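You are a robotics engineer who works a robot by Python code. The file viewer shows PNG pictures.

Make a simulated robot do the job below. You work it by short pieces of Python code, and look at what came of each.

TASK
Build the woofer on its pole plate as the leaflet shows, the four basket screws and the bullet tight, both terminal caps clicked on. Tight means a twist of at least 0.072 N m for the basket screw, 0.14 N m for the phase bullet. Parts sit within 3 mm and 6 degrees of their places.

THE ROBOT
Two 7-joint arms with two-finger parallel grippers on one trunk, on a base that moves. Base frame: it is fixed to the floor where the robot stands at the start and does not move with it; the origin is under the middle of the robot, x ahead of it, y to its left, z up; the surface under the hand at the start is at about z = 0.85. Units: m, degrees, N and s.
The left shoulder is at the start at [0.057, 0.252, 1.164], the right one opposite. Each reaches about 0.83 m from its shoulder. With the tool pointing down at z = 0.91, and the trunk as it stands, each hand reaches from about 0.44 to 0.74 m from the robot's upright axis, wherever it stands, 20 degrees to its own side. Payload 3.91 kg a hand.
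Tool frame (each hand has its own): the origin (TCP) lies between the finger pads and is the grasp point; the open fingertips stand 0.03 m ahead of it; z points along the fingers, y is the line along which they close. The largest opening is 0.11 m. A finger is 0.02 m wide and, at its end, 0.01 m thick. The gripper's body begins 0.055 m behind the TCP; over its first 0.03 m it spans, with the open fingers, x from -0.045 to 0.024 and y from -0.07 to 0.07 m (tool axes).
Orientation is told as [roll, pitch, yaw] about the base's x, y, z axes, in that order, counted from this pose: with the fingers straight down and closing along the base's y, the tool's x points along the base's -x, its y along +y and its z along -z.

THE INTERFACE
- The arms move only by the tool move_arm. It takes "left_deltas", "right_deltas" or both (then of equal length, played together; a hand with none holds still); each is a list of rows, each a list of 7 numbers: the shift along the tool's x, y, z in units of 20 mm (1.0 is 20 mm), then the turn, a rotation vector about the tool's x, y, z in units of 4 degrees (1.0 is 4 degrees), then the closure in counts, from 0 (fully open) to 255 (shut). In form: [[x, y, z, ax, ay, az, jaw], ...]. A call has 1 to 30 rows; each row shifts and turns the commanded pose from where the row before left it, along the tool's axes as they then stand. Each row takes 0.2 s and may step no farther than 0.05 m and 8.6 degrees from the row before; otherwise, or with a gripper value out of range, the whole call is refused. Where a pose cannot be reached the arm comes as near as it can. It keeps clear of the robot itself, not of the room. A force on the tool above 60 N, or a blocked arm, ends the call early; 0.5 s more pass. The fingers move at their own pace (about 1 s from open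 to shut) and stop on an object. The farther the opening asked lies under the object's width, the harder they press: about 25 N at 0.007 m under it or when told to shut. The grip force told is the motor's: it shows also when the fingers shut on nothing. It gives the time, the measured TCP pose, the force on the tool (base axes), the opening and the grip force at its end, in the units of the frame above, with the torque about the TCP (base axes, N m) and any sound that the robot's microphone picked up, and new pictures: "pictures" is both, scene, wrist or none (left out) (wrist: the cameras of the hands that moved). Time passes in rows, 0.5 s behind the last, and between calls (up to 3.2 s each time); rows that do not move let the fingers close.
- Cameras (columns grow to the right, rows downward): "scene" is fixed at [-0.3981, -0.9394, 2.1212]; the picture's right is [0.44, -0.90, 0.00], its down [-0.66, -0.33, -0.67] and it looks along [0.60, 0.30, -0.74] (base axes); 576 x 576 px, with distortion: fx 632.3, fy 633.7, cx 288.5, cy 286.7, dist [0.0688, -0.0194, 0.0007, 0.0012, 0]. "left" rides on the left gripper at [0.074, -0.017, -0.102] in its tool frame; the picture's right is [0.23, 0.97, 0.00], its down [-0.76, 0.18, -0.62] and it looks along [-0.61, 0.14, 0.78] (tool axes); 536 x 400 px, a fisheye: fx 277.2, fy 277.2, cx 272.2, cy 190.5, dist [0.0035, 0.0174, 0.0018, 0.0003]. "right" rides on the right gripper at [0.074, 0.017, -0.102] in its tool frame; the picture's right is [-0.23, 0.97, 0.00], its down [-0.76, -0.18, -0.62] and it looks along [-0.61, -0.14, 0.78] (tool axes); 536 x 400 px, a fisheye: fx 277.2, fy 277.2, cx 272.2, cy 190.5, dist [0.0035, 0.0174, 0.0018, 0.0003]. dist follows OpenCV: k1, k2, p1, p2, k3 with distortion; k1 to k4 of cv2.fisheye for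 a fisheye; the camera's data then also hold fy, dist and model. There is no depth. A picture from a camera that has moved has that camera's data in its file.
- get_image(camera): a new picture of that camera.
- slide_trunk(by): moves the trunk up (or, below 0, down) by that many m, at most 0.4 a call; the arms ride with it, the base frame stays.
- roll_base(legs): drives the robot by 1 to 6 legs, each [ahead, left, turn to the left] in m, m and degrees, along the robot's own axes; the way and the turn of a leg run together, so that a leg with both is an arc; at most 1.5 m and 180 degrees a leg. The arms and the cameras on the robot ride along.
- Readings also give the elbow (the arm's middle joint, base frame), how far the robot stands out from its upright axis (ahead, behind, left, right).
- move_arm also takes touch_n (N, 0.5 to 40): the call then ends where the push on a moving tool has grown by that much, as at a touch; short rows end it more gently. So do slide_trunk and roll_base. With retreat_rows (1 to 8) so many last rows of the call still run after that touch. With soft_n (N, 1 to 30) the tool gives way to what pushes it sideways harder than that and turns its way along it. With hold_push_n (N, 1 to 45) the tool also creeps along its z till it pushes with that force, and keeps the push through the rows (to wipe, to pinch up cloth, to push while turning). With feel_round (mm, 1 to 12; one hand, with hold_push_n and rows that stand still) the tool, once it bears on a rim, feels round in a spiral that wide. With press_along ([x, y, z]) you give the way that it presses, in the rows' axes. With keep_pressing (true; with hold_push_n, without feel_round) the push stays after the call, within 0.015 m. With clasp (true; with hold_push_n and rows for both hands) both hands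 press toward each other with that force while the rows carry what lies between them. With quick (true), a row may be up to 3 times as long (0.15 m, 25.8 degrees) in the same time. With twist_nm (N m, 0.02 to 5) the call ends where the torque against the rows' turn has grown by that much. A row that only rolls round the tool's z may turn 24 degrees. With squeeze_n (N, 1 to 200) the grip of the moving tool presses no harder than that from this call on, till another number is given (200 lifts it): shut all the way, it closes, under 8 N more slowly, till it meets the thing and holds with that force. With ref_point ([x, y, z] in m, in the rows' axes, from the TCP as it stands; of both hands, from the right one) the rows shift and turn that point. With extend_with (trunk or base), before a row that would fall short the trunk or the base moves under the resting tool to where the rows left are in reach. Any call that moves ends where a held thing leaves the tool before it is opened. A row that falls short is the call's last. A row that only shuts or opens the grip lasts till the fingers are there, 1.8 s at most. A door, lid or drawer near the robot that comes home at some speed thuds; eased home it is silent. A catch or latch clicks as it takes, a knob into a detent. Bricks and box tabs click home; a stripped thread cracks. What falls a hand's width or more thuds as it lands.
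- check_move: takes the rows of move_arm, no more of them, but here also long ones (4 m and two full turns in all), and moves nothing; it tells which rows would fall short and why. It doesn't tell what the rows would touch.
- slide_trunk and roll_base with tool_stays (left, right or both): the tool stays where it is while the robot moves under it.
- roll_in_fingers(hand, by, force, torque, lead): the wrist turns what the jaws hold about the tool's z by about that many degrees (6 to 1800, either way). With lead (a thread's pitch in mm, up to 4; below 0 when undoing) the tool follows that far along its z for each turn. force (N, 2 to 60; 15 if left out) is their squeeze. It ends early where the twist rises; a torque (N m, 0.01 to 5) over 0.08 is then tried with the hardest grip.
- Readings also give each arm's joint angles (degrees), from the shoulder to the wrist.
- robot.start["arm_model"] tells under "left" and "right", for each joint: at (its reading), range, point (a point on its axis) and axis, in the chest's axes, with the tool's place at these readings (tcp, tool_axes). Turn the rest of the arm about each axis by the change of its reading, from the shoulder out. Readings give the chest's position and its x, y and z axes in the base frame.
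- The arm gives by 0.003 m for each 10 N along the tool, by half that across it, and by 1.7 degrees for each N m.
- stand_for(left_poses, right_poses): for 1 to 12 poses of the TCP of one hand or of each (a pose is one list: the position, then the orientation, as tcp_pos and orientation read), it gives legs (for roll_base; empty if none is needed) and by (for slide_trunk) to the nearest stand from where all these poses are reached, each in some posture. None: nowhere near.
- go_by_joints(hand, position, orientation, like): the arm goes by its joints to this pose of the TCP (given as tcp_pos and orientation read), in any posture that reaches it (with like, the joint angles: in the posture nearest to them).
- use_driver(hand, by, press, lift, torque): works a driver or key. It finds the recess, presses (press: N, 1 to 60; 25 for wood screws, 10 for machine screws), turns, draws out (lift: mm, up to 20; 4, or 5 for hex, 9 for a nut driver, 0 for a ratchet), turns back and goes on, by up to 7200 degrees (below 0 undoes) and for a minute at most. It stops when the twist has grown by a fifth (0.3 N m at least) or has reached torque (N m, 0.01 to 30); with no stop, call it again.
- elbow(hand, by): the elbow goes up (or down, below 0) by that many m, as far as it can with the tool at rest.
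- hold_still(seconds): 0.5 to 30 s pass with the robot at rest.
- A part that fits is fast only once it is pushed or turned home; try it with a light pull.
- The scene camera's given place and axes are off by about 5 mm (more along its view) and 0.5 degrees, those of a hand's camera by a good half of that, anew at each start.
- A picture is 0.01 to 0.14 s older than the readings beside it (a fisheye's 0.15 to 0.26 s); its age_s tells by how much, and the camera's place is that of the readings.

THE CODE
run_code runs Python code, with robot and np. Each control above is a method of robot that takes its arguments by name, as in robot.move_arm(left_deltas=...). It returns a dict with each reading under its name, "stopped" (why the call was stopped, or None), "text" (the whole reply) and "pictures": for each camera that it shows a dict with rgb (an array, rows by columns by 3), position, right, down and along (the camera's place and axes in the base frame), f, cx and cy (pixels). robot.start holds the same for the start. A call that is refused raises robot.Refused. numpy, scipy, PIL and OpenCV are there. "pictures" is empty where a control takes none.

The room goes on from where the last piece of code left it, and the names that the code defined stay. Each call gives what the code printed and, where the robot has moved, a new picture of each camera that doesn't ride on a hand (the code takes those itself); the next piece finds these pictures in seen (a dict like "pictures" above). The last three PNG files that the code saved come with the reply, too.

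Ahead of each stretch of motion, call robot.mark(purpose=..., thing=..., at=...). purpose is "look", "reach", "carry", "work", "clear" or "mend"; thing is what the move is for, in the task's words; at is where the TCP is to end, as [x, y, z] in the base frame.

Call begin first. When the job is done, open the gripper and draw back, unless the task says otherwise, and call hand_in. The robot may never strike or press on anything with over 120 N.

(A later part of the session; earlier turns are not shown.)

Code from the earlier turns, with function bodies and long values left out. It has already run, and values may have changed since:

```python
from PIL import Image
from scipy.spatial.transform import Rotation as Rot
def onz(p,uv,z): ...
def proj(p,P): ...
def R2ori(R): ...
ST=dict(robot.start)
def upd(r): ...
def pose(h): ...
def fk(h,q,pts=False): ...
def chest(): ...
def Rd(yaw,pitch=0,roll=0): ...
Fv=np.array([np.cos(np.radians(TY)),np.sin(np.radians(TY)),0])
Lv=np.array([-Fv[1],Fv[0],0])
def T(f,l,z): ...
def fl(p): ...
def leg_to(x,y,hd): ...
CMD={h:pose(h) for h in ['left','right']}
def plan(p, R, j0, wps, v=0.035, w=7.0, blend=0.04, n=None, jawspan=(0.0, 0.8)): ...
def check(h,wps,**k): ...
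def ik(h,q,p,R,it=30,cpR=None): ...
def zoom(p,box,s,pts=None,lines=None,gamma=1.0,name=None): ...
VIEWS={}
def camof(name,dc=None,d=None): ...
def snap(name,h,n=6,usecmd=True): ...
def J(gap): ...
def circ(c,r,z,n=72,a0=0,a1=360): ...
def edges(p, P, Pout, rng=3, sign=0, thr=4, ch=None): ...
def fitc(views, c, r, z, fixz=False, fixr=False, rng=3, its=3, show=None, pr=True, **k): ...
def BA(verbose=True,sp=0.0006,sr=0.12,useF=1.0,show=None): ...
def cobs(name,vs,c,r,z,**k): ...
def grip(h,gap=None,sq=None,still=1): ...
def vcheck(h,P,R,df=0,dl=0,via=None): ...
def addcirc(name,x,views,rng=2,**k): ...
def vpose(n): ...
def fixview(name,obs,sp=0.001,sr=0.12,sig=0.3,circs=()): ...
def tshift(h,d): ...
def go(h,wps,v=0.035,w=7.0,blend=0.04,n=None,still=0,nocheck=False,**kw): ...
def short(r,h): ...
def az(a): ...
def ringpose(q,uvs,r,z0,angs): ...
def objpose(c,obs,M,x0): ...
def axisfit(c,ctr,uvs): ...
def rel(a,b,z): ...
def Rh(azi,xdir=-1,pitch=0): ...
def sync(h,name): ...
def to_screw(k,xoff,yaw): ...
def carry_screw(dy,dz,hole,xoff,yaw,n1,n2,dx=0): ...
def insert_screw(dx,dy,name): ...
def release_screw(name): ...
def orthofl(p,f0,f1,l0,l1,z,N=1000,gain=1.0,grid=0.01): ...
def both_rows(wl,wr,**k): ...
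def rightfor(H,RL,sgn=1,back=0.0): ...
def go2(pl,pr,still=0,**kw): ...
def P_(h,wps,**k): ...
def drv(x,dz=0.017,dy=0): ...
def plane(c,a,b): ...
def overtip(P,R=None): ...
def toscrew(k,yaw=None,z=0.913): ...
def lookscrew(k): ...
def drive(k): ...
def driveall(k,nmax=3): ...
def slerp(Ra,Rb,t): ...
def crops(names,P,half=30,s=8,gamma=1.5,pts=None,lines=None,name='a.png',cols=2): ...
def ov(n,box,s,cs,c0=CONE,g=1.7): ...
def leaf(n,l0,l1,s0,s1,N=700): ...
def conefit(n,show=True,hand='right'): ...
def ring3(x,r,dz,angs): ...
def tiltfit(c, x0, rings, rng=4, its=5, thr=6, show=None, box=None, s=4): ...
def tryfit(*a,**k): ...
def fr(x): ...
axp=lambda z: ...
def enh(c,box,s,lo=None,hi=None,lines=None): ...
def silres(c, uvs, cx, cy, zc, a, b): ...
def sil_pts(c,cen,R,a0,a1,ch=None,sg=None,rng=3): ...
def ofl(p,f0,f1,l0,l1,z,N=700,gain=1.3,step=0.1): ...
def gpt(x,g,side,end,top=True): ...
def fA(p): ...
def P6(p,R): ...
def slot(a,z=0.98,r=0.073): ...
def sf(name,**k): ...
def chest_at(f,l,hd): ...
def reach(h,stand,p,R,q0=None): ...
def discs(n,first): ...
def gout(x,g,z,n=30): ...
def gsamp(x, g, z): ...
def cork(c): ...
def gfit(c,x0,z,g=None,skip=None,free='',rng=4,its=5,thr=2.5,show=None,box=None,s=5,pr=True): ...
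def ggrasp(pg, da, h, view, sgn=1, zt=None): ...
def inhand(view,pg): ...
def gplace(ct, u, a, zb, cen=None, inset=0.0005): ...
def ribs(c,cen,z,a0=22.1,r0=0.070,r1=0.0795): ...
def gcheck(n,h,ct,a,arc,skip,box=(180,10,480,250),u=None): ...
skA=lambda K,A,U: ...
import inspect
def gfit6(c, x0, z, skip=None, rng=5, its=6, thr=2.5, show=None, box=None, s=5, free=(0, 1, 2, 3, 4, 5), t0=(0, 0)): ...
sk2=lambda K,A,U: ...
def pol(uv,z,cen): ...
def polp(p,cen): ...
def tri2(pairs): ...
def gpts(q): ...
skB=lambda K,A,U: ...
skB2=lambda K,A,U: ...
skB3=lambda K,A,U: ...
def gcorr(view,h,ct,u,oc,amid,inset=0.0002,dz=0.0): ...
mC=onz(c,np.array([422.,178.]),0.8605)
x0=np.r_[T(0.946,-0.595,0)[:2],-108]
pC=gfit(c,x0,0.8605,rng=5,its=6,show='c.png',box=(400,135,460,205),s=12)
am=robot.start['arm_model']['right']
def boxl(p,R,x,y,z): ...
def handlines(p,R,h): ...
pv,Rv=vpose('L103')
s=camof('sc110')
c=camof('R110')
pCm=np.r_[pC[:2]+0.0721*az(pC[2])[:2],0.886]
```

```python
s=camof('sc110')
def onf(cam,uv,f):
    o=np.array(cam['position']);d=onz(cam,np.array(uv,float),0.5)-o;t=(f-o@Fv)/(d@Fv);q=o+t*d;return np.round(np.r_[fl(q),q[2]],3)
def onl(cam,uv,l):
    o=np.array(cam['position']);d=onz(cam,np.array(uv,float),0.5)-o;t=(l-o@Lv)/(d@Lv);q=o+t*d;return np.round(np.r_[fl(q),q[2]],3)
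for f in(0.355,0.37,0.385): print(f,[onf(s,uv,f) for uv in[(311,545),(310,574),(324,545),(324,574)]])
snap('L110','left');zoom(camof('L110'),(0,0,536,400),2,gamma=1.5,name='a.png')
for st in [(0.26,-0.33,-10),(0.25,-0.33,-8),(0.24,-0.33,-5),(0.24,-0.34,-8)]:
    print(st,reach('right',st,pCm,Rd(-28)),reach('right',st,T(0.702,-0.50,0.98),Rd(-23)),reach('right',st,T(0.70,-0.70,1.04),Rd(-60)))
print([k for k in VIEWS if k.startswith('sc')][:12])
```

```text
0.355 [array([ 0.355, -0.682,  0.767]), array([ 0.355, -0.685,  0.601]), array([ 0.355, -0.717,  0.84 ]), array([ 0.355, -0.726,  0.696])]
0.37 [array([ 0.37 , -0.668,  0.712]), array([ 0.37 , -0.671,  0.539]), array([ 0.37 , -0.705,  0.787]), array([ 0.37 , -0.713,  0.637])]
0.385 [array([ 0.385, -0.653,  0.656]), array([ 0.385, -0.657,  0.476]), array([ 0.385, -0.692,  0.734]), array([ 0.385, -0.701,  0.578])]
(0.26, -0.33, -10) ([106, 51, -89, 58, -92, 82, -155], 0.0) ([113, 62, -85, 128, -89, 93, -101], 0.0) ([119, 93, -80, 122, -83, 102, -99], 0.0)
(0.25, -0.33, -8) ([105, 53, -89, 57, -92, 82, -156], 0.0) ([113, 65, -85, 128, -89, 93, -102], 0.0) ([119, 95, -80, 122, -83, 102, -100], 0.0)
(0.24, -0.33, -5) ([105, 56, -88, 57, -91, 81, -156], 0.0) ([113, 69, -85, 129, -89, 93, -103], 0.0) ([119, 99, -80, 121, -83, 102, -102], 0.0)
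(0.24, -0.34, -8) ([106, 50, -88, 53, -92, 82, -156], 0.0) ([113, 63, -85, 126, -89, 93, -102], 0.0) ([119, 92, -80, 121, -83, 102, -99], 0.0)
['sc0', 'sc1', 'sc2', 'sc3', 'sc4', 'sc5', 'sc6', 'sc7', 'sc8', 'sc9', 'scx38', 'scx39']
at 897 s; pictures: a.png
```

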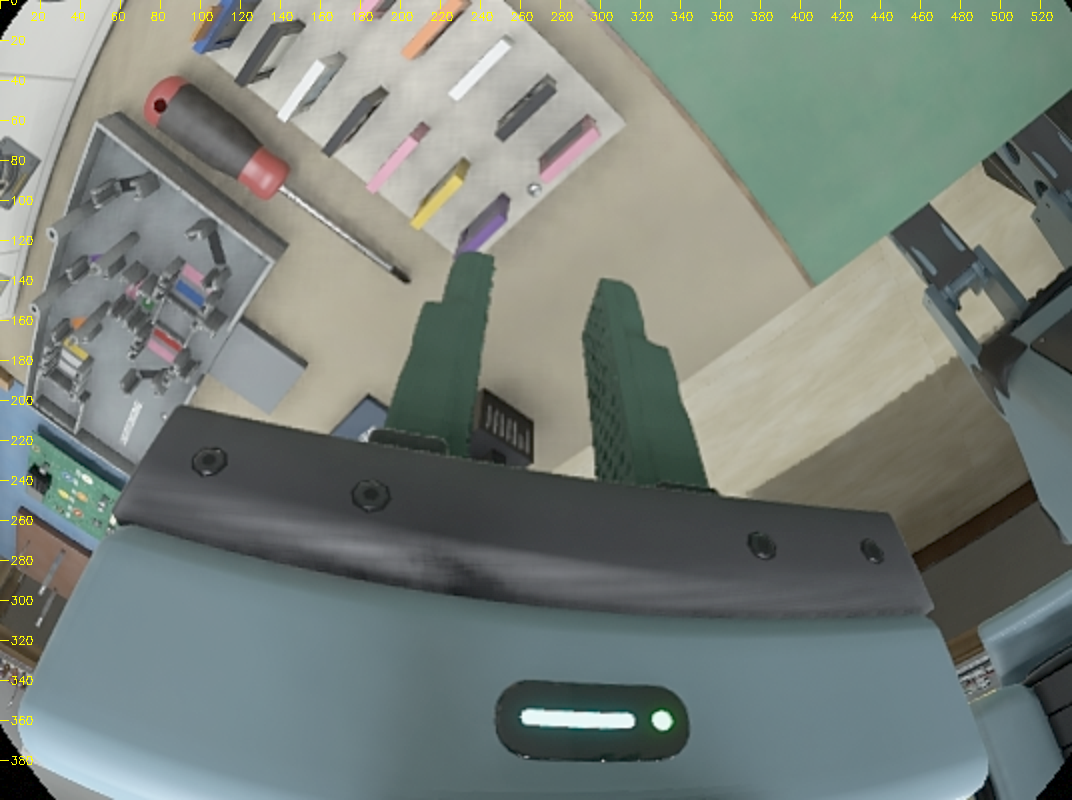

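```python
b=T(0.24,-0.34,0);leg=leg_to(b[0],b[1],-8);print(leg)
robot.mark(purpose='reach',thing='gasket segment',at=[float(x) for x in pCm])
r=upd(robot.roll_base(legs=[leg],tool_stays='right'))
short(r,'left');short(r,'right');print(ST['robot x, y, heading'],fl(np.r_[ST['robot x, y, heading'][:2],0]),ST['chest position'])
for h in('left','right'):
    p,R=pose(h);CMD[h]=(p,R);print(h,fl(p),p[2])
snap('R111','right',usecmd=False);c=camof('R111')
zoom(c,(0,0,536,400),2,gamma=1.3,name='a.png')
```

```text
[0.10677961288823846, 0.06303985106149626, 15.0]
t=900.0 left pos=[0.5488, -0.1166, 1.0603] ori=[0.1, 0.0, 114.9] F=[-0.1, -0.1, -0.8] T=[-0.02, -0.01, -0.01] gap=0.0272 grip=0.1 q=[114.6, 70.0, -72.4, 118.3, -81.4, 105.4, -7.7]  
t=900.0 right pos=[0.3759, -0.9142, 1.0423] ori=[0.1, 0.4, -59.9] F=[-0.7, -0.1, 0.5] T=[0.0, 0.0, 0.0] gap=0.0278 grip=0.0 q=[108.3, 92.1, -69.6, 120.4, -82.3, 101.8, -98.8]  
[0.0883, -0.4034, -7.8] [ 0.2371 -0.3381] [0.132, -0.4116, 1.164]
left [0.5513 0.1042] 1.0603
right [ 0.6996 -0.6983] 1.0423
at 900 s; pictures: scene, a.png
```

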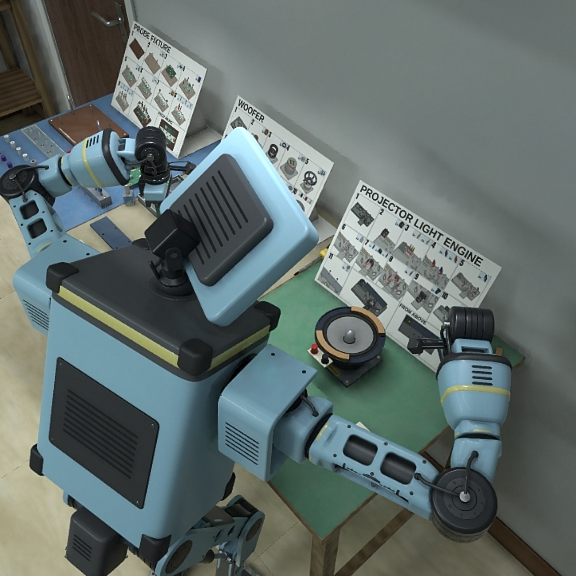

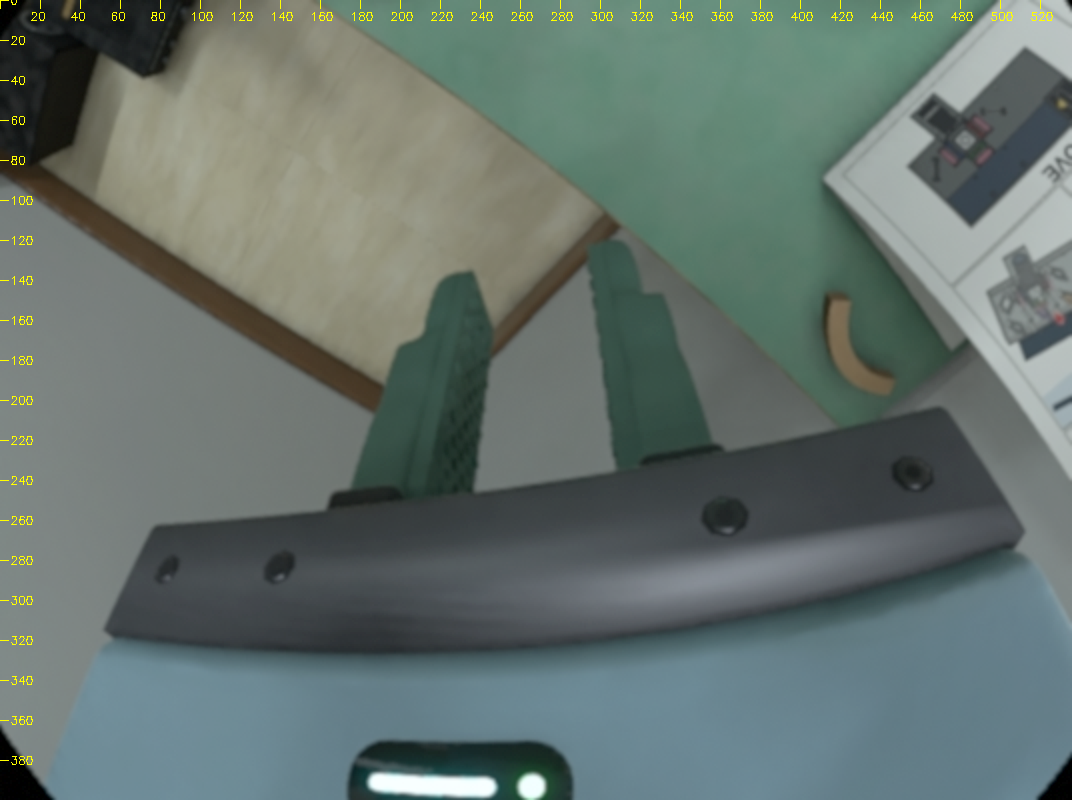

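```python
CMD['right']=(np.array([0.3753,-0.9156,1.0402]),Rd(-60));CMD['left']=(pose('left')[0]+[0.002,0.001,-0.001],Rd(115.1))
c=camof('R110');s=camof('sc110')
o=np.array(c['position']);d1=onz(c,np.array([412.5,89.5]),0.8)-o;d2=onz(c,np.array([523.,222.]),0.8)-o;nrm=np.cross(d1,d2)
so=np.array(s['position']);dd=onz(s,np.array([501.8,267.2]),0.9)-so;top=so+dd*((o-so)@nrm)/(dd@nrm);print('top corner',fl(top),top[2])
bot=T(0.8325,-0.6052,0.8495)
def plate(b,t,side,width=0.35):
    # distance function to a leaflet whose edge runs from b to t and which extends toward side*Lv
    e=t-b;L=np.linalg.norm(e);e=e/L;w=side*Lv-(side*Lv@e)*e;w/=np.linalg.norm(w)
    def D(P):
        Q=P-b;u=np.clip(Q@e,0,L);v=np.clip(Q@w,0,width);return np.linalg.norm(Q-u[:,None]*e-v[:,None]*w,axis=1)
    return D
Dp=plate(bot,top,1)
def armpts(h,q,p,R,cpR=None):
    cp,cR=cpR or chest();tp,TR,P,A=fk(h,q,True);P=P@cR.T+cp;A=A@cR.T;off=p-(cR@tp+cp);P=P+off
    sy=-0.017 if h=='left' else 0.017;out={}
    g=lambda x,y,z:np.array([[a,b,c_] for a in np.linspace(*x,4) for b in np.linspace(*y,9) for c_ in np.linspace(*z,5)])@R.T+p
    out['body']=(g((-0.03,0.024),(-0.062,0.062),(-0.055,-0.10)),0)
    out['fing']=(g((-0.01,0.01),(-0.03,0.03),(0.03,-0.055)),0)
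    out['cam']=(g((0.03,0.092),(sy-0.017,sy+0.017),(-0.095,-0.13)),0)
    out['wrist']=(np.array([p-R[:,2]*z for z in np.linspace(0.12,0.19,8)]),0.042)
    w6=p-R[:,2]*0.19
    out['motor']=(np.array([w6+A[5]*t for t in np.linspace(-0.025,0.025,5)]),0.04)
    u=P[3]-w6;L=np.linalg.norm(u);u/=L
    out['fore']=(np.array([w6+u*t for t in np.linspace(0.08,L,10)]),0.056)
    return out
def clear(h,wps,Ds,q=None,start=None,cpR=None,v=0.01):
    q=np.array(q if q is not None else ST[h+'_joint angles'],float);p,R=start or CMD[h];best={}
    for a,b,_ in plan(p,R,0,wps,v=v,w=3,blend=0.04):
        q,e=ik(h,q,a,b,cpR=cpR)
        for k,(P,rad) in armpts(h,q,a,b,cpR).items():
            for dn,D in Ds.items():
                d=D(P).min()-rad
                if d<best.get((dn,k),(9,))[0]: best[(dn,k)]=(d,np.round(np.r_[fl(a),a[2]],3))
    for k,v_ in best.items():
        if v_[0]<0.04: print('  ',k,round(v_[0]*1000),v_[1])
    print('   end q',np.round(q),round(e,4));return q
Dwall=lambda P:1.032-P@Fv
RC=Rd(-28)
lookC=T(0.945,-0.690,0.908)
w=[(T(0.84,-0.705,0.945),Rd(-35),J(0.028)),(lookC,RC,J(0.028))]
q=clear('right',w,dict(leaf=Dp,wall=Dwall))
clear('right',[(pCm+[0,0,0.016],RC),(pCm,RC)],dict(leaf=Dp,wall=Dwall),q=q,start=(lookC,RC),v=0.004)
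check('right',w+[(pCm+[0,0,0.016],RC),(pCm,RC)])
```

```text
top corner [ 0.9741 -0.6035] 1.1198071594953505
   ('leaf', 'body') 23 [ 0.933 -0.692  0.912]
   ('leaf', 'motor') 26 [ 0.945 -0.69   0.908]
   end q [ 103.   52.  -78.   54.  -97.   88. -159.] 0.0001
   ('leaf', 'body') 15 [ 0.947 -0.671  0.903]
   ('leaf', 'cam') 24 [ 0.947 -0.667  0.886]
   ('leaf', 'wrist') 21 [ 0.947 -0.667  0.887]
   ('leaf', 'motor') 1 [ 0.947 -0.667  0.886]
   ('wall', 'motor') 37 [ 0.947 -0.667  0.894]
   end q [ 101.   49.  -78.   53.  -98.   85. -157.] 0.0
right 11 every row is in reach
at 900 s; pictures: scene
```

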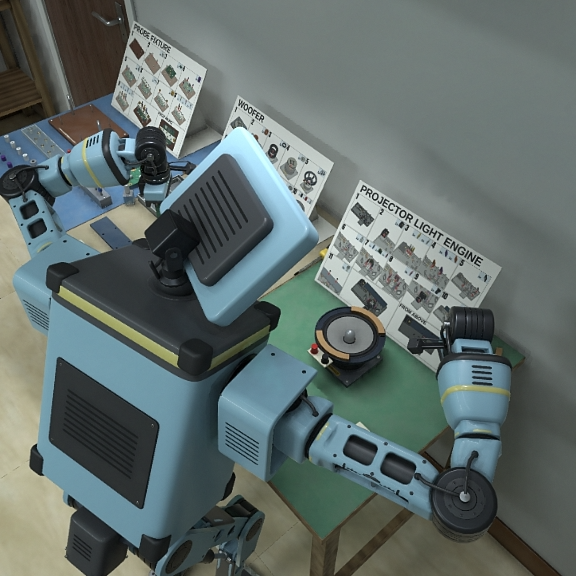

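```python
lean=lambda a,deg:Rot.from_rotvec(az(a+90)*np.radians(deg)).as_matrix()   # top leans toward azimuth a
RC=lean(-118,4)@Rd(-28);print(-RC[:,2]@az(-118))
lookC=T(0.946,-0.682,0.910)
w=[(T(0.84,-0.705,0.945),Rd(-35),J(0.028)),(lookC,RC,J(0.028))]
q=clear('right',w,dict(leaf=Dp,wall=Dwall))
clear('right',[(pCm+[0,0,0.016],RC),(pCm,RC)],dict(leaf=Dp,wall=Dwall),q=q,start=(lookC,RC),v=0.004)
robot.mark(purpose='reach',thing='gasket segment',at=[float(x) for x in pCm])
go('right',w,v=0.028,still=2)
snap('R112','right');snap('sc112','scene');c=camof('R112')
zoom(c,(0,0,536,400),2,gamma=1.3,name='a.png')
zoom(camof('sc112'),(440,220,576,400),5,gamma=1.3,name='b.png')
```

```text
0.0697564737441253
   ('leaf', 'body') 22 [ 0.934 -0.685  0.914]
   ('leaf', 'motor') 31 [ 0.946 -0.682  0.91 ]
   end q [ 102.   52.  -77.   53.  -94.   87. -160.] 0.0001
   ('leaf', 'body') 15 [ 0.947 -0.669  0.901]
   ('leaf', 'cam') 31 [ 0.947 -0.667  0.886]
   ('leaf', 'wrist') 32 [ 0.947 -0.667  0.895]
   ('leaf', 'motor') 14 [ 0.947 -0.667  0.886]
   ('wall', 'motor') 39 [ 0.947 -0.667  0.895]
   end q [ 100.   50.  -77.   53.  -95.   84. -158.] 0.0
t=902.9 right pos=[0.6097, -0.9934, 0.9124] ori=[4.3, 0.3, -28.2] F=[0.3, 0.0, 0.4] T=[0.0, -0.01, 0.01] gap=0.0278 grip=0.0 q=[100.9, 51.2, -76.9, 51.7, -93.9, 86.0, -160.3] ['right_mean force: [0.13, -0.17, -0.22]'] 
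   err mm [0.2 0.8 2.4] deg [ 0.41  0.12 -0.2 ]
at 903 s; pictures: scene, a.png, b.png
```

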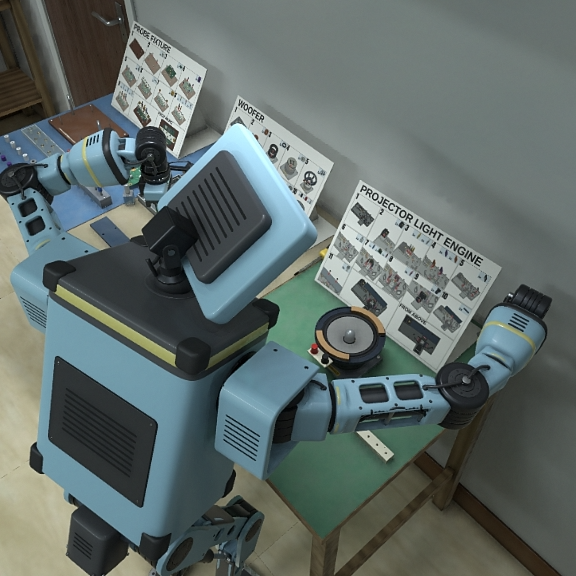

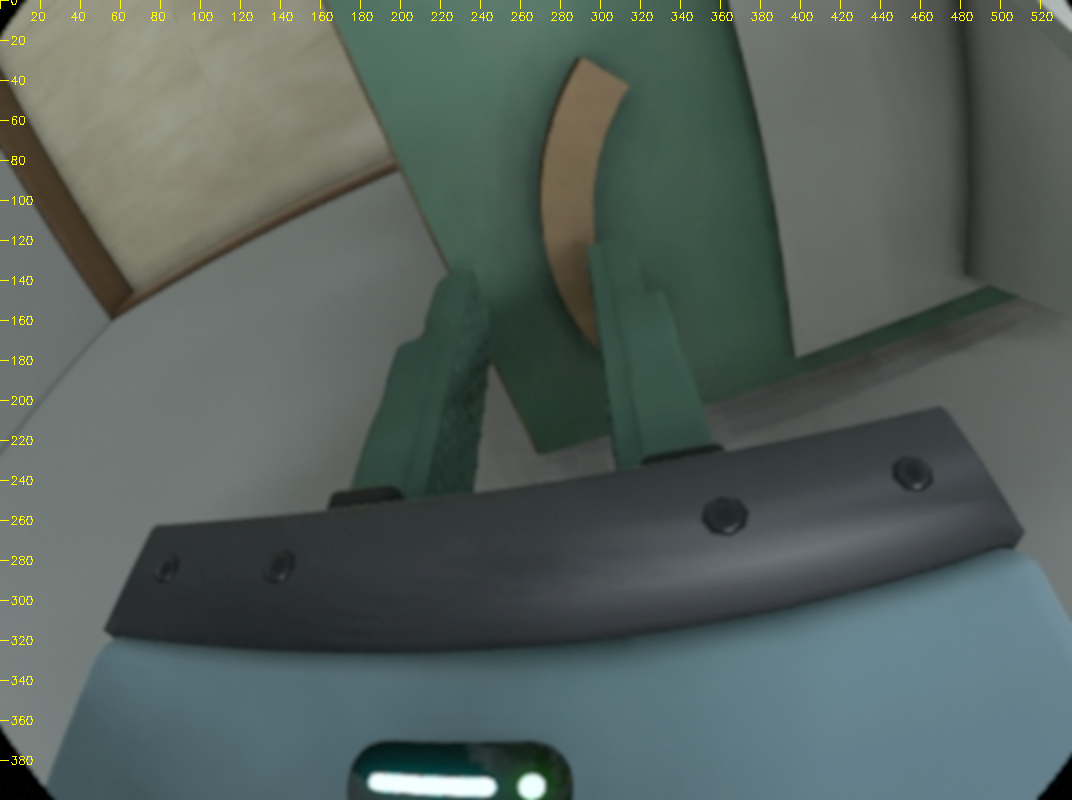

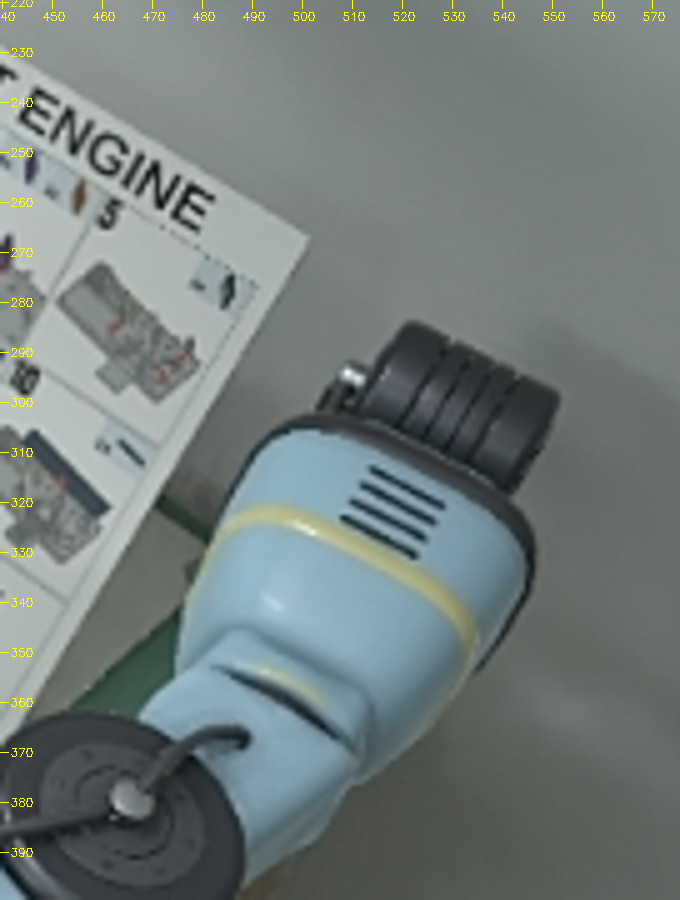

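```python
skC=lambda K,A,U:(U[:,0]>292)&(U[:,1]>119)
pC1=gfit(c,pC[:3],0.8605,skip=skC,rng=5,its=6,show='a.png',box=(250,15,340,200))
pz=gfit(c,pC1[:3],0.8605,skip=skC,free='z')
print(fl(np.r_[pC1[:2],0]+0.0724*az(pC1[2])))
pv,Rv=vpose('R112');print(pv,R2ori(Rv))
a=pC1[2];dy=(a+90-R2ori(Rv)[2])
gR=Rot.from_euler('z',dy,degrees=True).as_matrix()@CMD['right'][1]
pt=np.r_[pC1[:2]+0.0721*az(a)[:2],0.8605]
tgt=pt-gR@[0,0,0.0255]
gp=CMD['right'][0]+(tgt-pv);print(gp,fl(gp),R2ori(gR))
```

```text
gasket [   0.6511   -0.9189 -118.4143    0.8605    0.0653    0.0796   42.85  ] n 59 ends 10 medres 0.21
gasket [   0.65     -0.9183 -117.6554    0.8637    0.0653    0.0796   42.85  ] n 59 ends 10 medres 0.10
[ 0.9481 -0.6685]
[ 0.6095 -0.9938  0.9111] [  4.1498   0.1632 -28.1082]
[ 0.616  -0.9844  0.8848] [ 0.9482 -0.6704] [  4.       0.     -28.3061]
at 903 s; pictures: a.png
```

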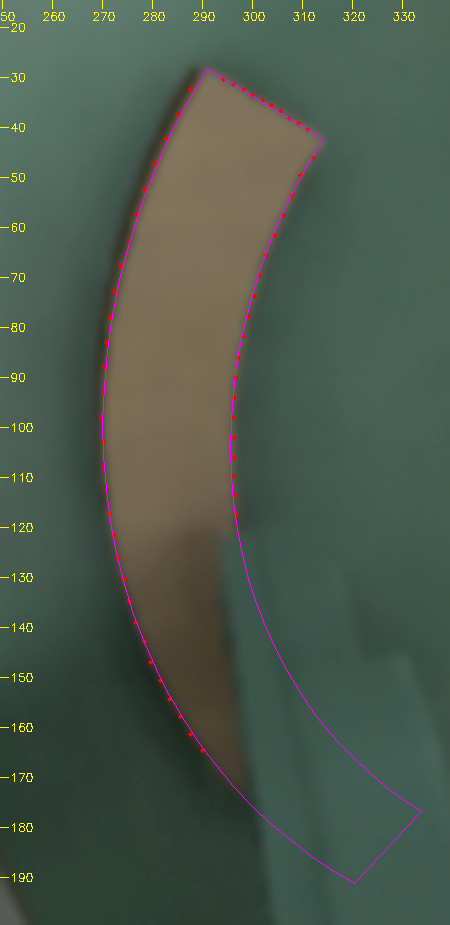

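```python
gp=gp+[0,0,0.0005]
robot.mark(purpose='reach',thing='gasket segment',at=[float(x) for x in gp])
go('right',[(gp-gR[:,2]*0.014,gR),(gp,gR)],v=0.008,blend=0.005,still=2,touch_n=6)
snap('R113','right');c=camof('R113')
skC2=lambda K,A,U:(abs(A)<14)|((K=='i')&(A>0))|((K=='e')&(A>0))
pC2=gfit(c,pC1[:3],0.8605,skip=skC2,show='a.png',box=(215,15,340,230),s=4)
for z in(0.8595,0.8605,0.8625,0.8645):
    a1=gfit(camof('R112'),pC1[:3],z,skip=skC,pr=False);a2=gfit(c,pC2[:3],z,skip=skC2,pr=False)
    e=lambda q:np.r_[fl(np.r_[q[:2],0]+0.0724*az(q[2]-42.85))]
    print(z,np.round(1000*(e(a2)-e(a1)),2))
print(vpose('R113')[0])
```

```text
t=904.8 right pos=[0.6161, -0.9821, 0.8862] ori=[4.3, 0.3, -28.2] F=[0.6, -0.1, 0.2] T=[0.01, 0.03, 0.0] gap=0.0278 grip=0.0 q=[98.7, 49.2, -77.2, 50.2, -94.2, 83.4, -159.9] ['right_mean force: [0.18, -0.31, 0.24]'] 
   err mm [0.1 2.3 0.9] deg [0.41 0.12 0.11]
gasket [   0.6508   -0.9187 -118.6449    0.8605    0.0653    0.0796   42.85  ] n 48 ends 10 medres 0.20
0.8595 [-0.53  0.27]
0.8605 [-0.58  0.29]
0.8625 [-0.61  0.41]
0.8645 [-0.72  0.56]
[ 0.6159 -0.9836  0.8859]
at 905 s; pictures: scene, a.png
```

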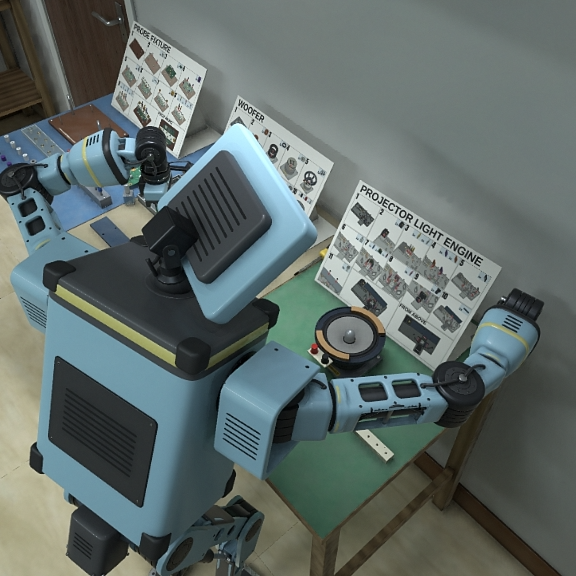

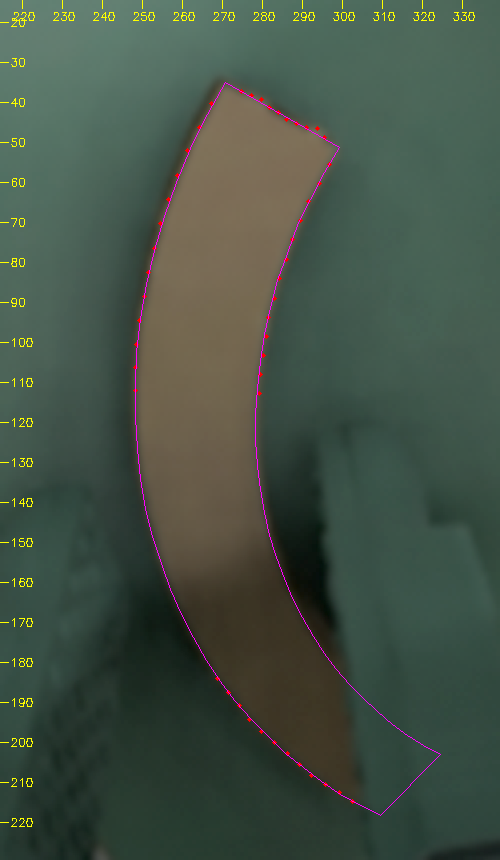

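```python
grip('right',None,sq=12,still=2)
snap('R114','right');c=camof('R114')
pv,Rv=vpose('R114');print(pv,R2ori(Rv))
skC3=lambda K,A,U:(abs(A)<14)|((K=='i')&(A>0))|((K=='e')&(A>0))|(A>24)
q1=gfit6(c,pC2[:3],0.8605,skip=skC3,free=(0,1,2),show='a.png',box=(215,15,340,230),s=4)
q2=gfit6(c,pC2[:3],0.8605,skip=skC3,free=(0,1,2),t0=(0,-4),show='b.png',box=(215,15,340,230),s=4)
q3=gfit6(c,pC2[:3],0.8605,skip=skC3,free=(0,1,2,5))
```

```text
t=906.4 right pos=[0.6161, -0.9821, 0.8863] ori=[4.3, 0.3, -28.2] F=[-0.1, -0.2, -0.3] T=[0.0, 0.0, -0.01] gap=0.0150 grip=11.9 q=[98.7, 49.2, -77.2, 50.2, -94.2, 83.4, -159.9] ['right_mean force: [0.08, 0.15, 0.07]'] 
[ 0.6159 -0.9836  0.886 ] [  4.1501   0.1709 -28.2434]
[   0.6507   -0.9185 -118.4938    0.8605    0.        0.    ] n 40 medres 0.20 end z [0.8605 0.8605]
[   0.6505   -0.9183 -118.4032    0.8605    0.       -4.    ] n 40 medres 0.19 end z [0.8618 0.8618]
[   0.6505   -0.9184 -118.4207    0.8605    0.       -2.1808] n 40 medres 0.13 end z [0.8612 0.8612]
at 906 s; pictures: scene, a.png, b.png
```

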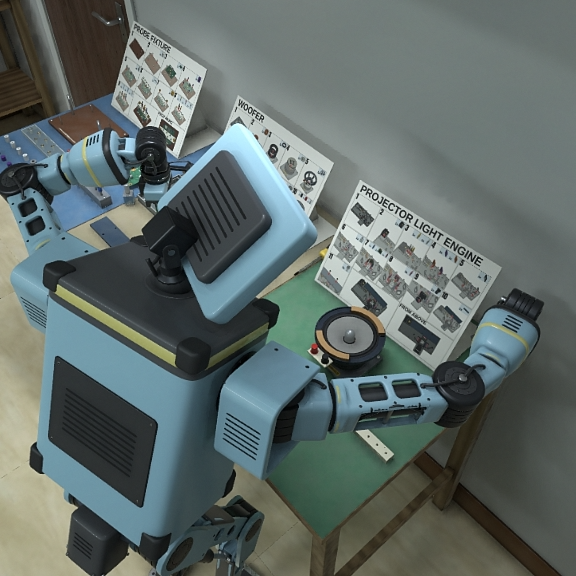

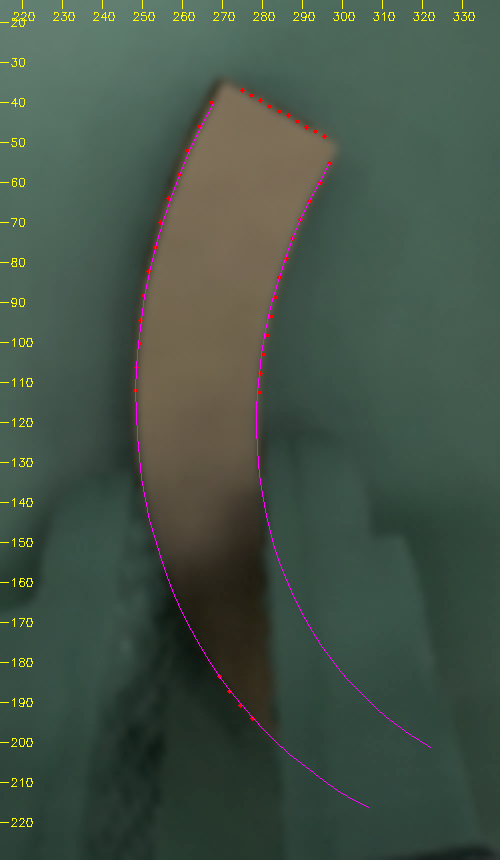

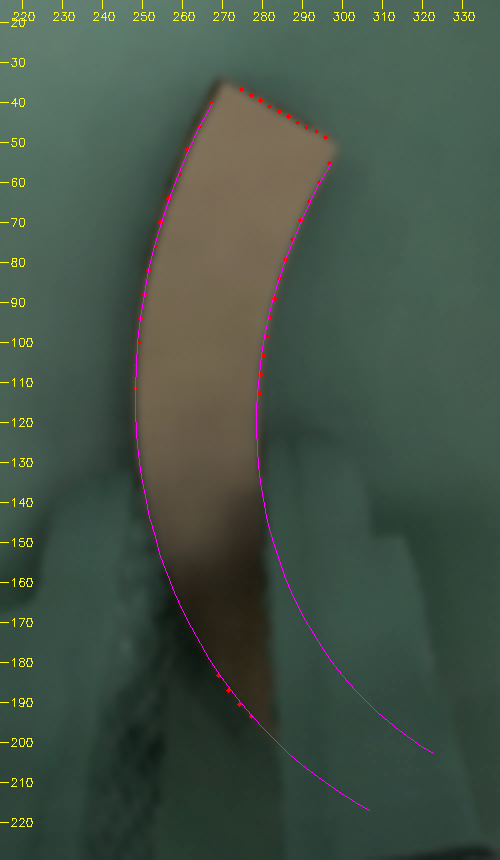

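```python
# in-hand pose, assuming it has half lined up with the pads
def gframe(q):
    m=np.r_[q[:2],q[3]]+0.0724*az(q[2]);Rt=Rot.from_rotvec(np.radians(q[4])*az(q[2])-np.radians(q[5])*az(q[2]+90)).as_matrix()
    return m,Rt@Rot.from_euler('z',q[2],degrees=True).as_matrix()     # middle of top; columns: radial, tangential, up
mC,GC=gframe(q3);mCt=Rv.T@(mC-pv);GCt=Rv.T@GC;print(mCt,np.round(GCt,3))
def gplace2(mt,Gt,a,zb,cen,inset=0.0001):
    G=Rot.from_euler('z',a,degrees=True).as_matrix();R=G@Gt.T
    return np.r_[cen[:2]+(0.0724-inset)*az(a)[:2],zb+0.011]-R@mt,R
pp,pR=gplace2(mCt,GCt,-112.9,0.9425+0.016,np.array([0.482,-0.665]));print(pp,R2ori(pR))
p,R=CMD['right']
w=[(p-R[:,2]*0.016,R),(T(0.925,-0.70,0.915),R),(T(0.80,-0.68,1.0),pR),(pp+[0,0,0.028],pR),(pp,pR)]
clear('right',w,dict(leaf=Dp,wall=Dwall),v=0.006)
for a_,b_,_ in P_('right',w,v=0.025,blend=0.025): print(np.round(np.r_[fl(a_),a_[2]],3))
check('right',w,v=0.025)
```

```text
[ 0.0005 -0.0004  0.0255] [[ 0.003 -1.     0.003]
 [-0.999 -0.003  0.034]
 [-0.034 -0.003 -0.999]]
[ 0.4542 -0.7323  0.995 ] [  1.9692   0.1775 -22.7293]
   ('leaf', 'body') 17 [ 0.946 -0.674  0.902]
   ('leaf', 'cam') 34 [ 0.948 -0.671  0.887]
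   ('leaf', 'wrist') 36 [ 0.948 -0.671  0.893]
   ('leaf', 'motor') 17 [ 0.948 -0.671  0.887]
   ('wall', 'motor') 39 [ 0.948 -0.671  0.893]
   end q [ 104.   63.  -75.  125.  -89.   96. -103.] 0.0
[ 0.948 -0.671  0.893]
[ 0.94  -0.682  0.906]
[ 0.925 -0.695  0.915]
[ 0.907 -0.697  0.928]
[ 0.887 -0.694  0.941]
[ 0.867 -0.691  0.954]
[ 0.848 -0.688  0.967]
[ 0.828 -0.685  0.981]
[ 0.809 -0.68   0.993]
[ 0.794 -0.667  1.001]
[ 0.782 -0.648  1.004]
[ 0.771 -0.627  1.007]
[ 0.759 -0.606  1.009]
[ 0.748 -0.585  1.012]
[ 0.737 -0.564  1.015]
[ 0.725 -0.544  1.017]
[ 0.714 -0.523  1.02 ]
[ 0.704 -0.504  1.02 ]
[ 0.702 -0.5    1.002]
[ 0.702 -0.5    0.995]
right 20 every row is in reach
at 906 s; pictures: scene
```

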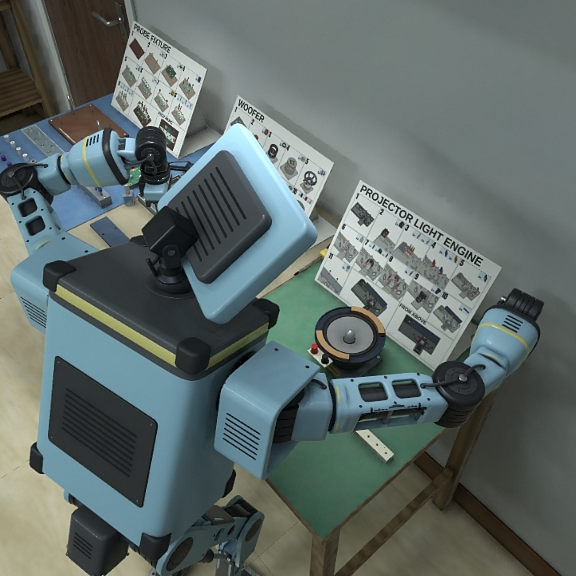

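```python
robot.mark(purpose='carry',thing='gasket segment',at=[float(x) for x in pp-[0,0,0.016]])
go('right',w,v=0.025,blend=0.025,still=2)
snap('R115','right');snap('sc115','scene');c=camof('R115')
zoom(c,(200,0,536,260),3,gamma=1.5,name='a.png')
zoom(camof('sc115'),(295,280,415,380),8,gamma=1.5,name='b.png')
```

```text
t=910.9 right pos=[0.4552, -0.731, 0.9971] ori=[2.3, 0.4, -22.9] F=[0.4, -0.3, -0.7] T=[0.0, 0.02, 0.03] gap=0.0149 grip=12.0 q=[105.5, 62.7, -74.6, 125.2, -88.0, 96.3, -102.9] ['right_mean force: [0.63, -0.09, -0.02]'] 
   err mm [1.  1.3 2.1] deg [ 0.39  0.08 -0.17]
at 911 s; pictures: scene, a.png, b.png
```

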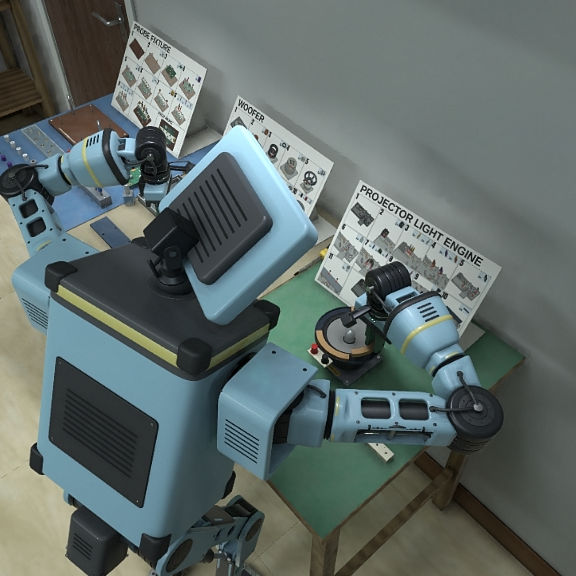

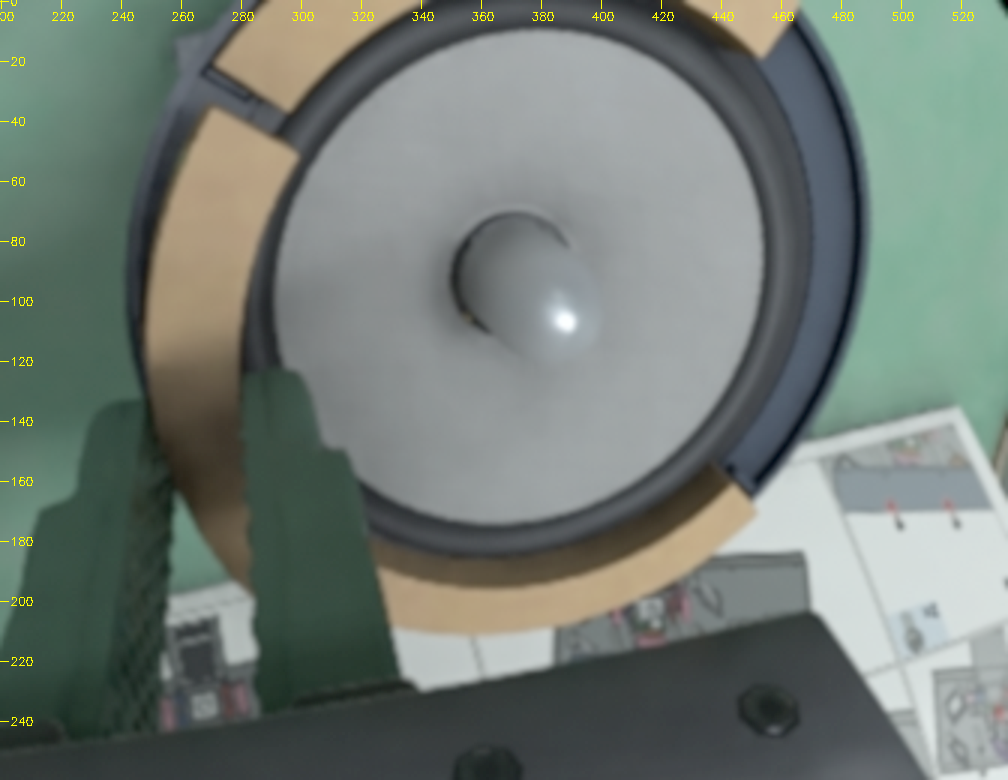

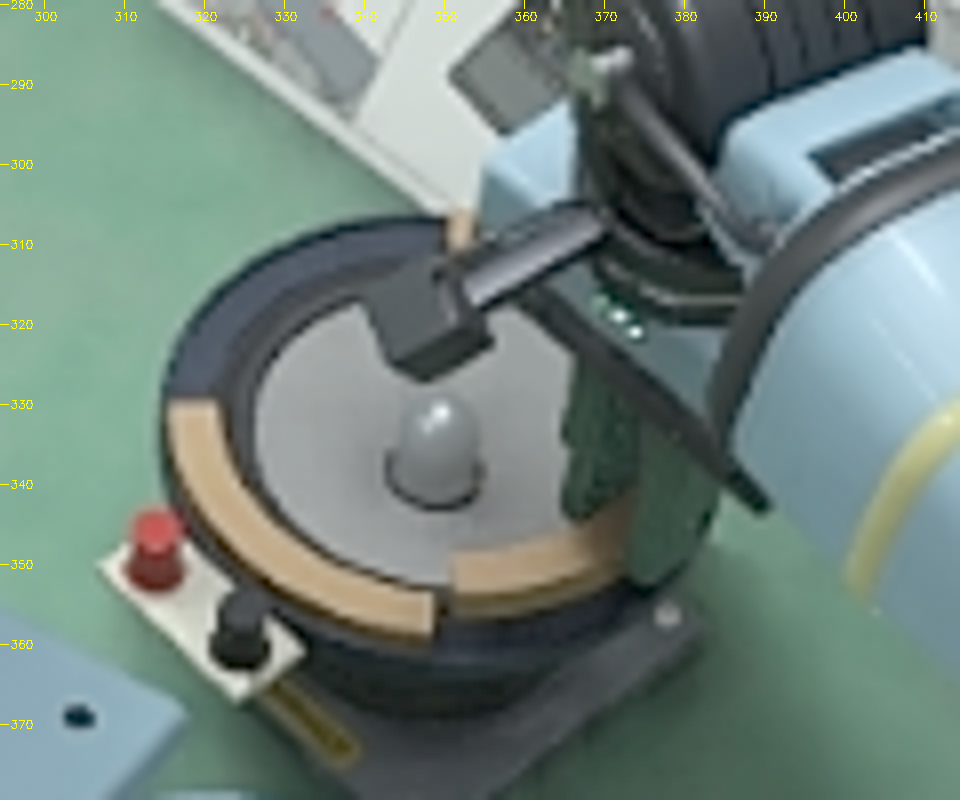

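```python
oc=fitc([(c,-50,225)],np.array([0.482,-0.665]),0.0544,0.9425,fixr=True,rng=4)
oc=fitc([(c,-50,225)],oc[:2],0.0544,oc[3],fixr=True,rng=2)
def gnow(view,mt,Gt,oc):
    pv,Rv=vpose(view);m=pv+Rv@mt;G=Rv@Gt;a=np.degrees(np.arctan2(G[1,0],G[0,0]))
    q=np.r_[m[:2]-0.0724*az(a)[:2],a,m[2],np.degrees(np.arcsin(G[2,1])),np.degrees(np.arcsin(G[2,0]))];return q
q=gnow('R115',mCt,GCt,oc);print(q);G=gpts(q);print([polp(G[i],oc) for i in (0,15,29,30,45,59)])
skC4=lambda K,A,U:(abs(A)<14)|((K=='i')&(A>0))|((K=='e')&(A>0))|(A>26)
q1=gfit6(c,q[:3],q[3],skip=skC4,free=(0,1,2),t0=q[4:],rng=3,show='a.png',box=(235,10,325,215));G=gpts(q1);print([polp(G[i],oc) for i in (0,15,29,30,45,59)])
zoom(c,(255,10,310,60),16,gamma=1.8,name='b.png',lines=ribs(c,oc,oc[3]+0.0035))
pBs=gfit6(c,np.r_[oc[:2],157.5],oc[3]+0.011,free=(0,1,2),rng=3,skip=lambda K,A,U:(K=='i')&(A<0));G=gpts(pBs);print('B',[polp(G[i],oc) for i in (0,15,29,30,45,59)])
pAs=gfit6(c,np.r_[oc[:2],-23],oc[3]+0.011,free=(0,1,2),rng=3,skip=lambda K,A,U:(K=='i')|(U[:,0]<335)|((K=='e')&(A<0)));G=gpts(pAs);print('A',[polp(G[i],oc) for i in (0,15,29,30,45,59)])
```

```text
circle c=(0.4807,-0.6657) r=0.0544 z=0.9408 n=[68] medres=0.04
circle c=(0.4807,-0.6657) r=0.0544 z=0.9408 n=[68] medres=0.04
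[   0.4826   -0.6646 -113.0002    0.9707   -0.1115   -0.1602]
['r 63.1 az -156.05 z 0.9708', 'r 63.6 az -110.27 z 0.9707', 'r 65.0 az -68.21 z 0.9707', 'r 79.2 az -68.56 z 0.9706', 'r 77.8 az -113.52 z 0.9707', 'r 77.4 az -156.01 z 0.9708']
[   0.4823   -0.6641 -112.5894    0.9707   -0.1115   -0.1602] n 39 medres 0.30 end z [0.9708 0.9706]
['r 63.2 az -156.09 z 0.9708', 'r 63.3 az -110.23 z 0.9707', 'r 64.5 az -67.89 z 0.9707', 'r 78.7 az -68.23 z 0.9706', 'r 77.5 az -113.42 z 0.9707', 'r 77.5 az -155.97 z 0.9708']
[  0.4813  -0.6669 156.7317   0.9518   0.       0.    ] n 35 medres 0.20 end z [0.9518 0.9518]
B ['r 63.9 az 113.80 z 0.9518', 'r 64.3 az 159.01 z 0.9518', 'r 65.1 az -159.22 z 0.9518', 'r 79.4 az -159.44 z 0.9518', 'r 78.5 az 155.87 z 0.9518', 'r 78.2 az 113.82 z 0.9518']
[  0.4808  -0.6652 -22.469    0.9518   0.       0.    ] n 43 medres 0.20 end z [0.9518 0.9518]
A ['r 64.9 az -65.06 z 0.9518', 'r 65.2 az -20.54 z 0.9518', 'r 65.6 az 20.77 z 0.9518', 'r 79.9 az 20.70 z 0.9518', 'r 79.5 az -23.58 z 0.9518', 'r 79.2 az -65.11 z 0.9518']
at 911 s; pictures: a.png, b.png
```

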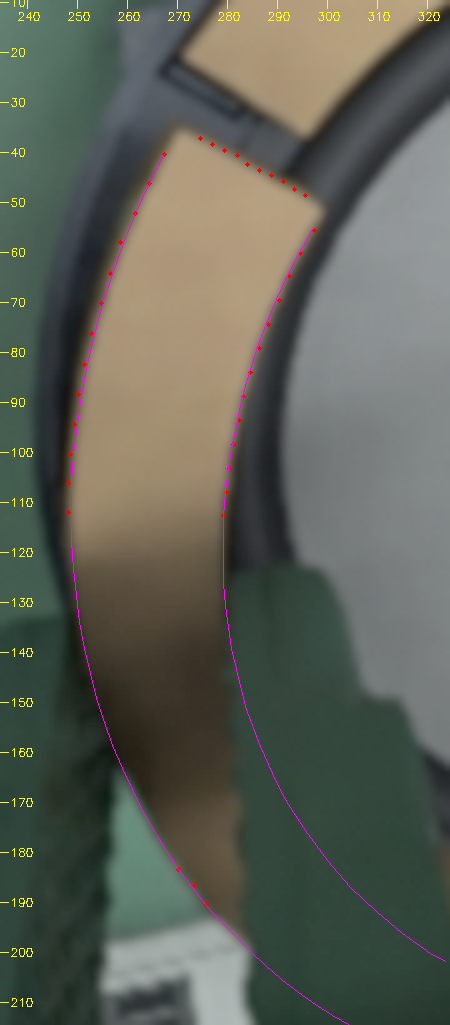

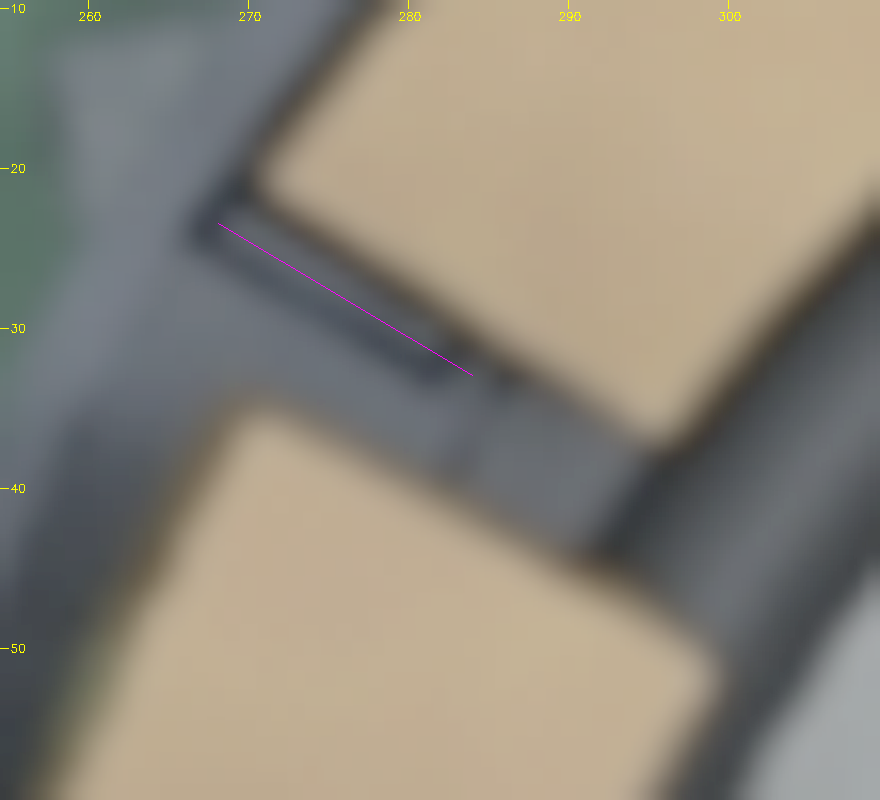

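```python
def gcorr2(view,h,q,oc,amid,inset=0.0001,dz=0.0):
    pv,Rv=vpose(view);w=np.r_[q[:2],q[3]];da=(amid-q[2]+180)%360-180
    d=np.r_[w[:2]-oc[:2],0];print('now: radial %.2f tang %.2f az %.2f bottom %.1f'%(1000*d@az(amid),1000*d@az(amid+90),q[2],1000*(w[2]-0.011-oc[3])))
    Rz=Rot.from_euler('z',da,degrees=True).as_matrix();tgt=np.r_[oc[:2]-inset*az(amid)[:2],w[2]]
    pn=tgt+Rz@(pv-w);p,R=CMD[h];dp=pn-pv;dp[2]=dz
    print('shift mm',np.round(dp*1000,2),'turn',round(da,2));return p+dp,Rz@R
qm=(q+q1)/2
p1,R1=gcorr2('R115','right',qm,oc,-113.4,dz=-0.0115)
p0=CMD['right'][0]
r=go('right',[(np.r_[p1[:2],p0[2]-0.003],R1),(p1,R1)],v=0.004,blend=0.001,still=2,touch_n=3)
snap('R116','right');snap('sc116','scene');c=camof('R116')
oc=fitc([(c,-50,225)],oc[:2],0.0544,oc[3],fixr=True,rng=3)
q=gnow('R116',mCt,GCt,oc);q1=gfit6(c,q[:3],q[3],skip=lambda K,A,U:skC4(K,A,U)|(K=='e'),free=(0,1),t0=q[4:],rng=2)
for qq in(q,q1):
    G=gpts(qq);print([polp(G[i],oc) for i in (0,15,29,30,45,59)])
gcorr2('R116','right',q,oc,-113.4)
zoom(c,(225,10,385,230),4,gamma=1.6,name='a.png',lines=[proj(c,gpts(q))]+ribs(c,oc,oc[3]+0.0035))
zoom(c,(255,10,310,60),16,gamma=1.8,name='b.png')
zoom(camof('sc116'),(330,320,400,380),12,gamma=1.6,name='c.png')
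```

```text
now: radial -1.93 tang 1.12 az -112.79 bottom 18.8
shift mm [ -2.46  -0.94 -11.5 ] turn -0.61
t=912.5 right pos=[0.4536, -0.7317, 0.9869] ori=[2.4, 0.4, -23.3] F=[-0.1, -0.1, -0.5] T=[-0.02, 0.01, -0.02] gap=0.0149 grip=11.7 q=[104.3, 63.2, -75.1, 125.8, -89.3, 95.2, -102.5] ['right_mean force: [-0.15, 0.04, 0.06]'] 
   err mm [1.8 1.6 3.4] deg [0.48 0.03 0.03]
circle c=(0.4810,-0.6657) r=0.0544 z=0.9417 n=[68] medres=0.04
[   0.481    -0.6651 -113.5356    0.9601   -0.1238   -0.2601] n 31 medres 0.31 end z [0.9603 0.9601]
['r 65.1 az -156.56 z 0.9603', 'r 65.0 az -112.06 z 0.9601', 'r 65.1 az -70.53 z 0.9601', 'r 79.4 az -70.56 z 0.9601', 'r 79.3 az -115.03 z 0.9601', 'r 79.4 az -156.53 z 0.9603']
['r 65.1 az -156.88 z 0.9603', 'r 64.8 az -112.29 z 0.9601', 'r 64.7 az -70.55 z 0.9601', 'r 79.0 az -70.57 z 0.9601', 'r 79.1 az -115.22 z 0.9601', 'r 79.4 az -156.79 z 0.9603']
now: radial -0.28 tang -0.01 az -113.54 bottom 7.4
shift mm [ 0.1  -0.23  0.  ] turn 0.14
at 913 s; pictures: scene, a.png, b.png, c.png
```

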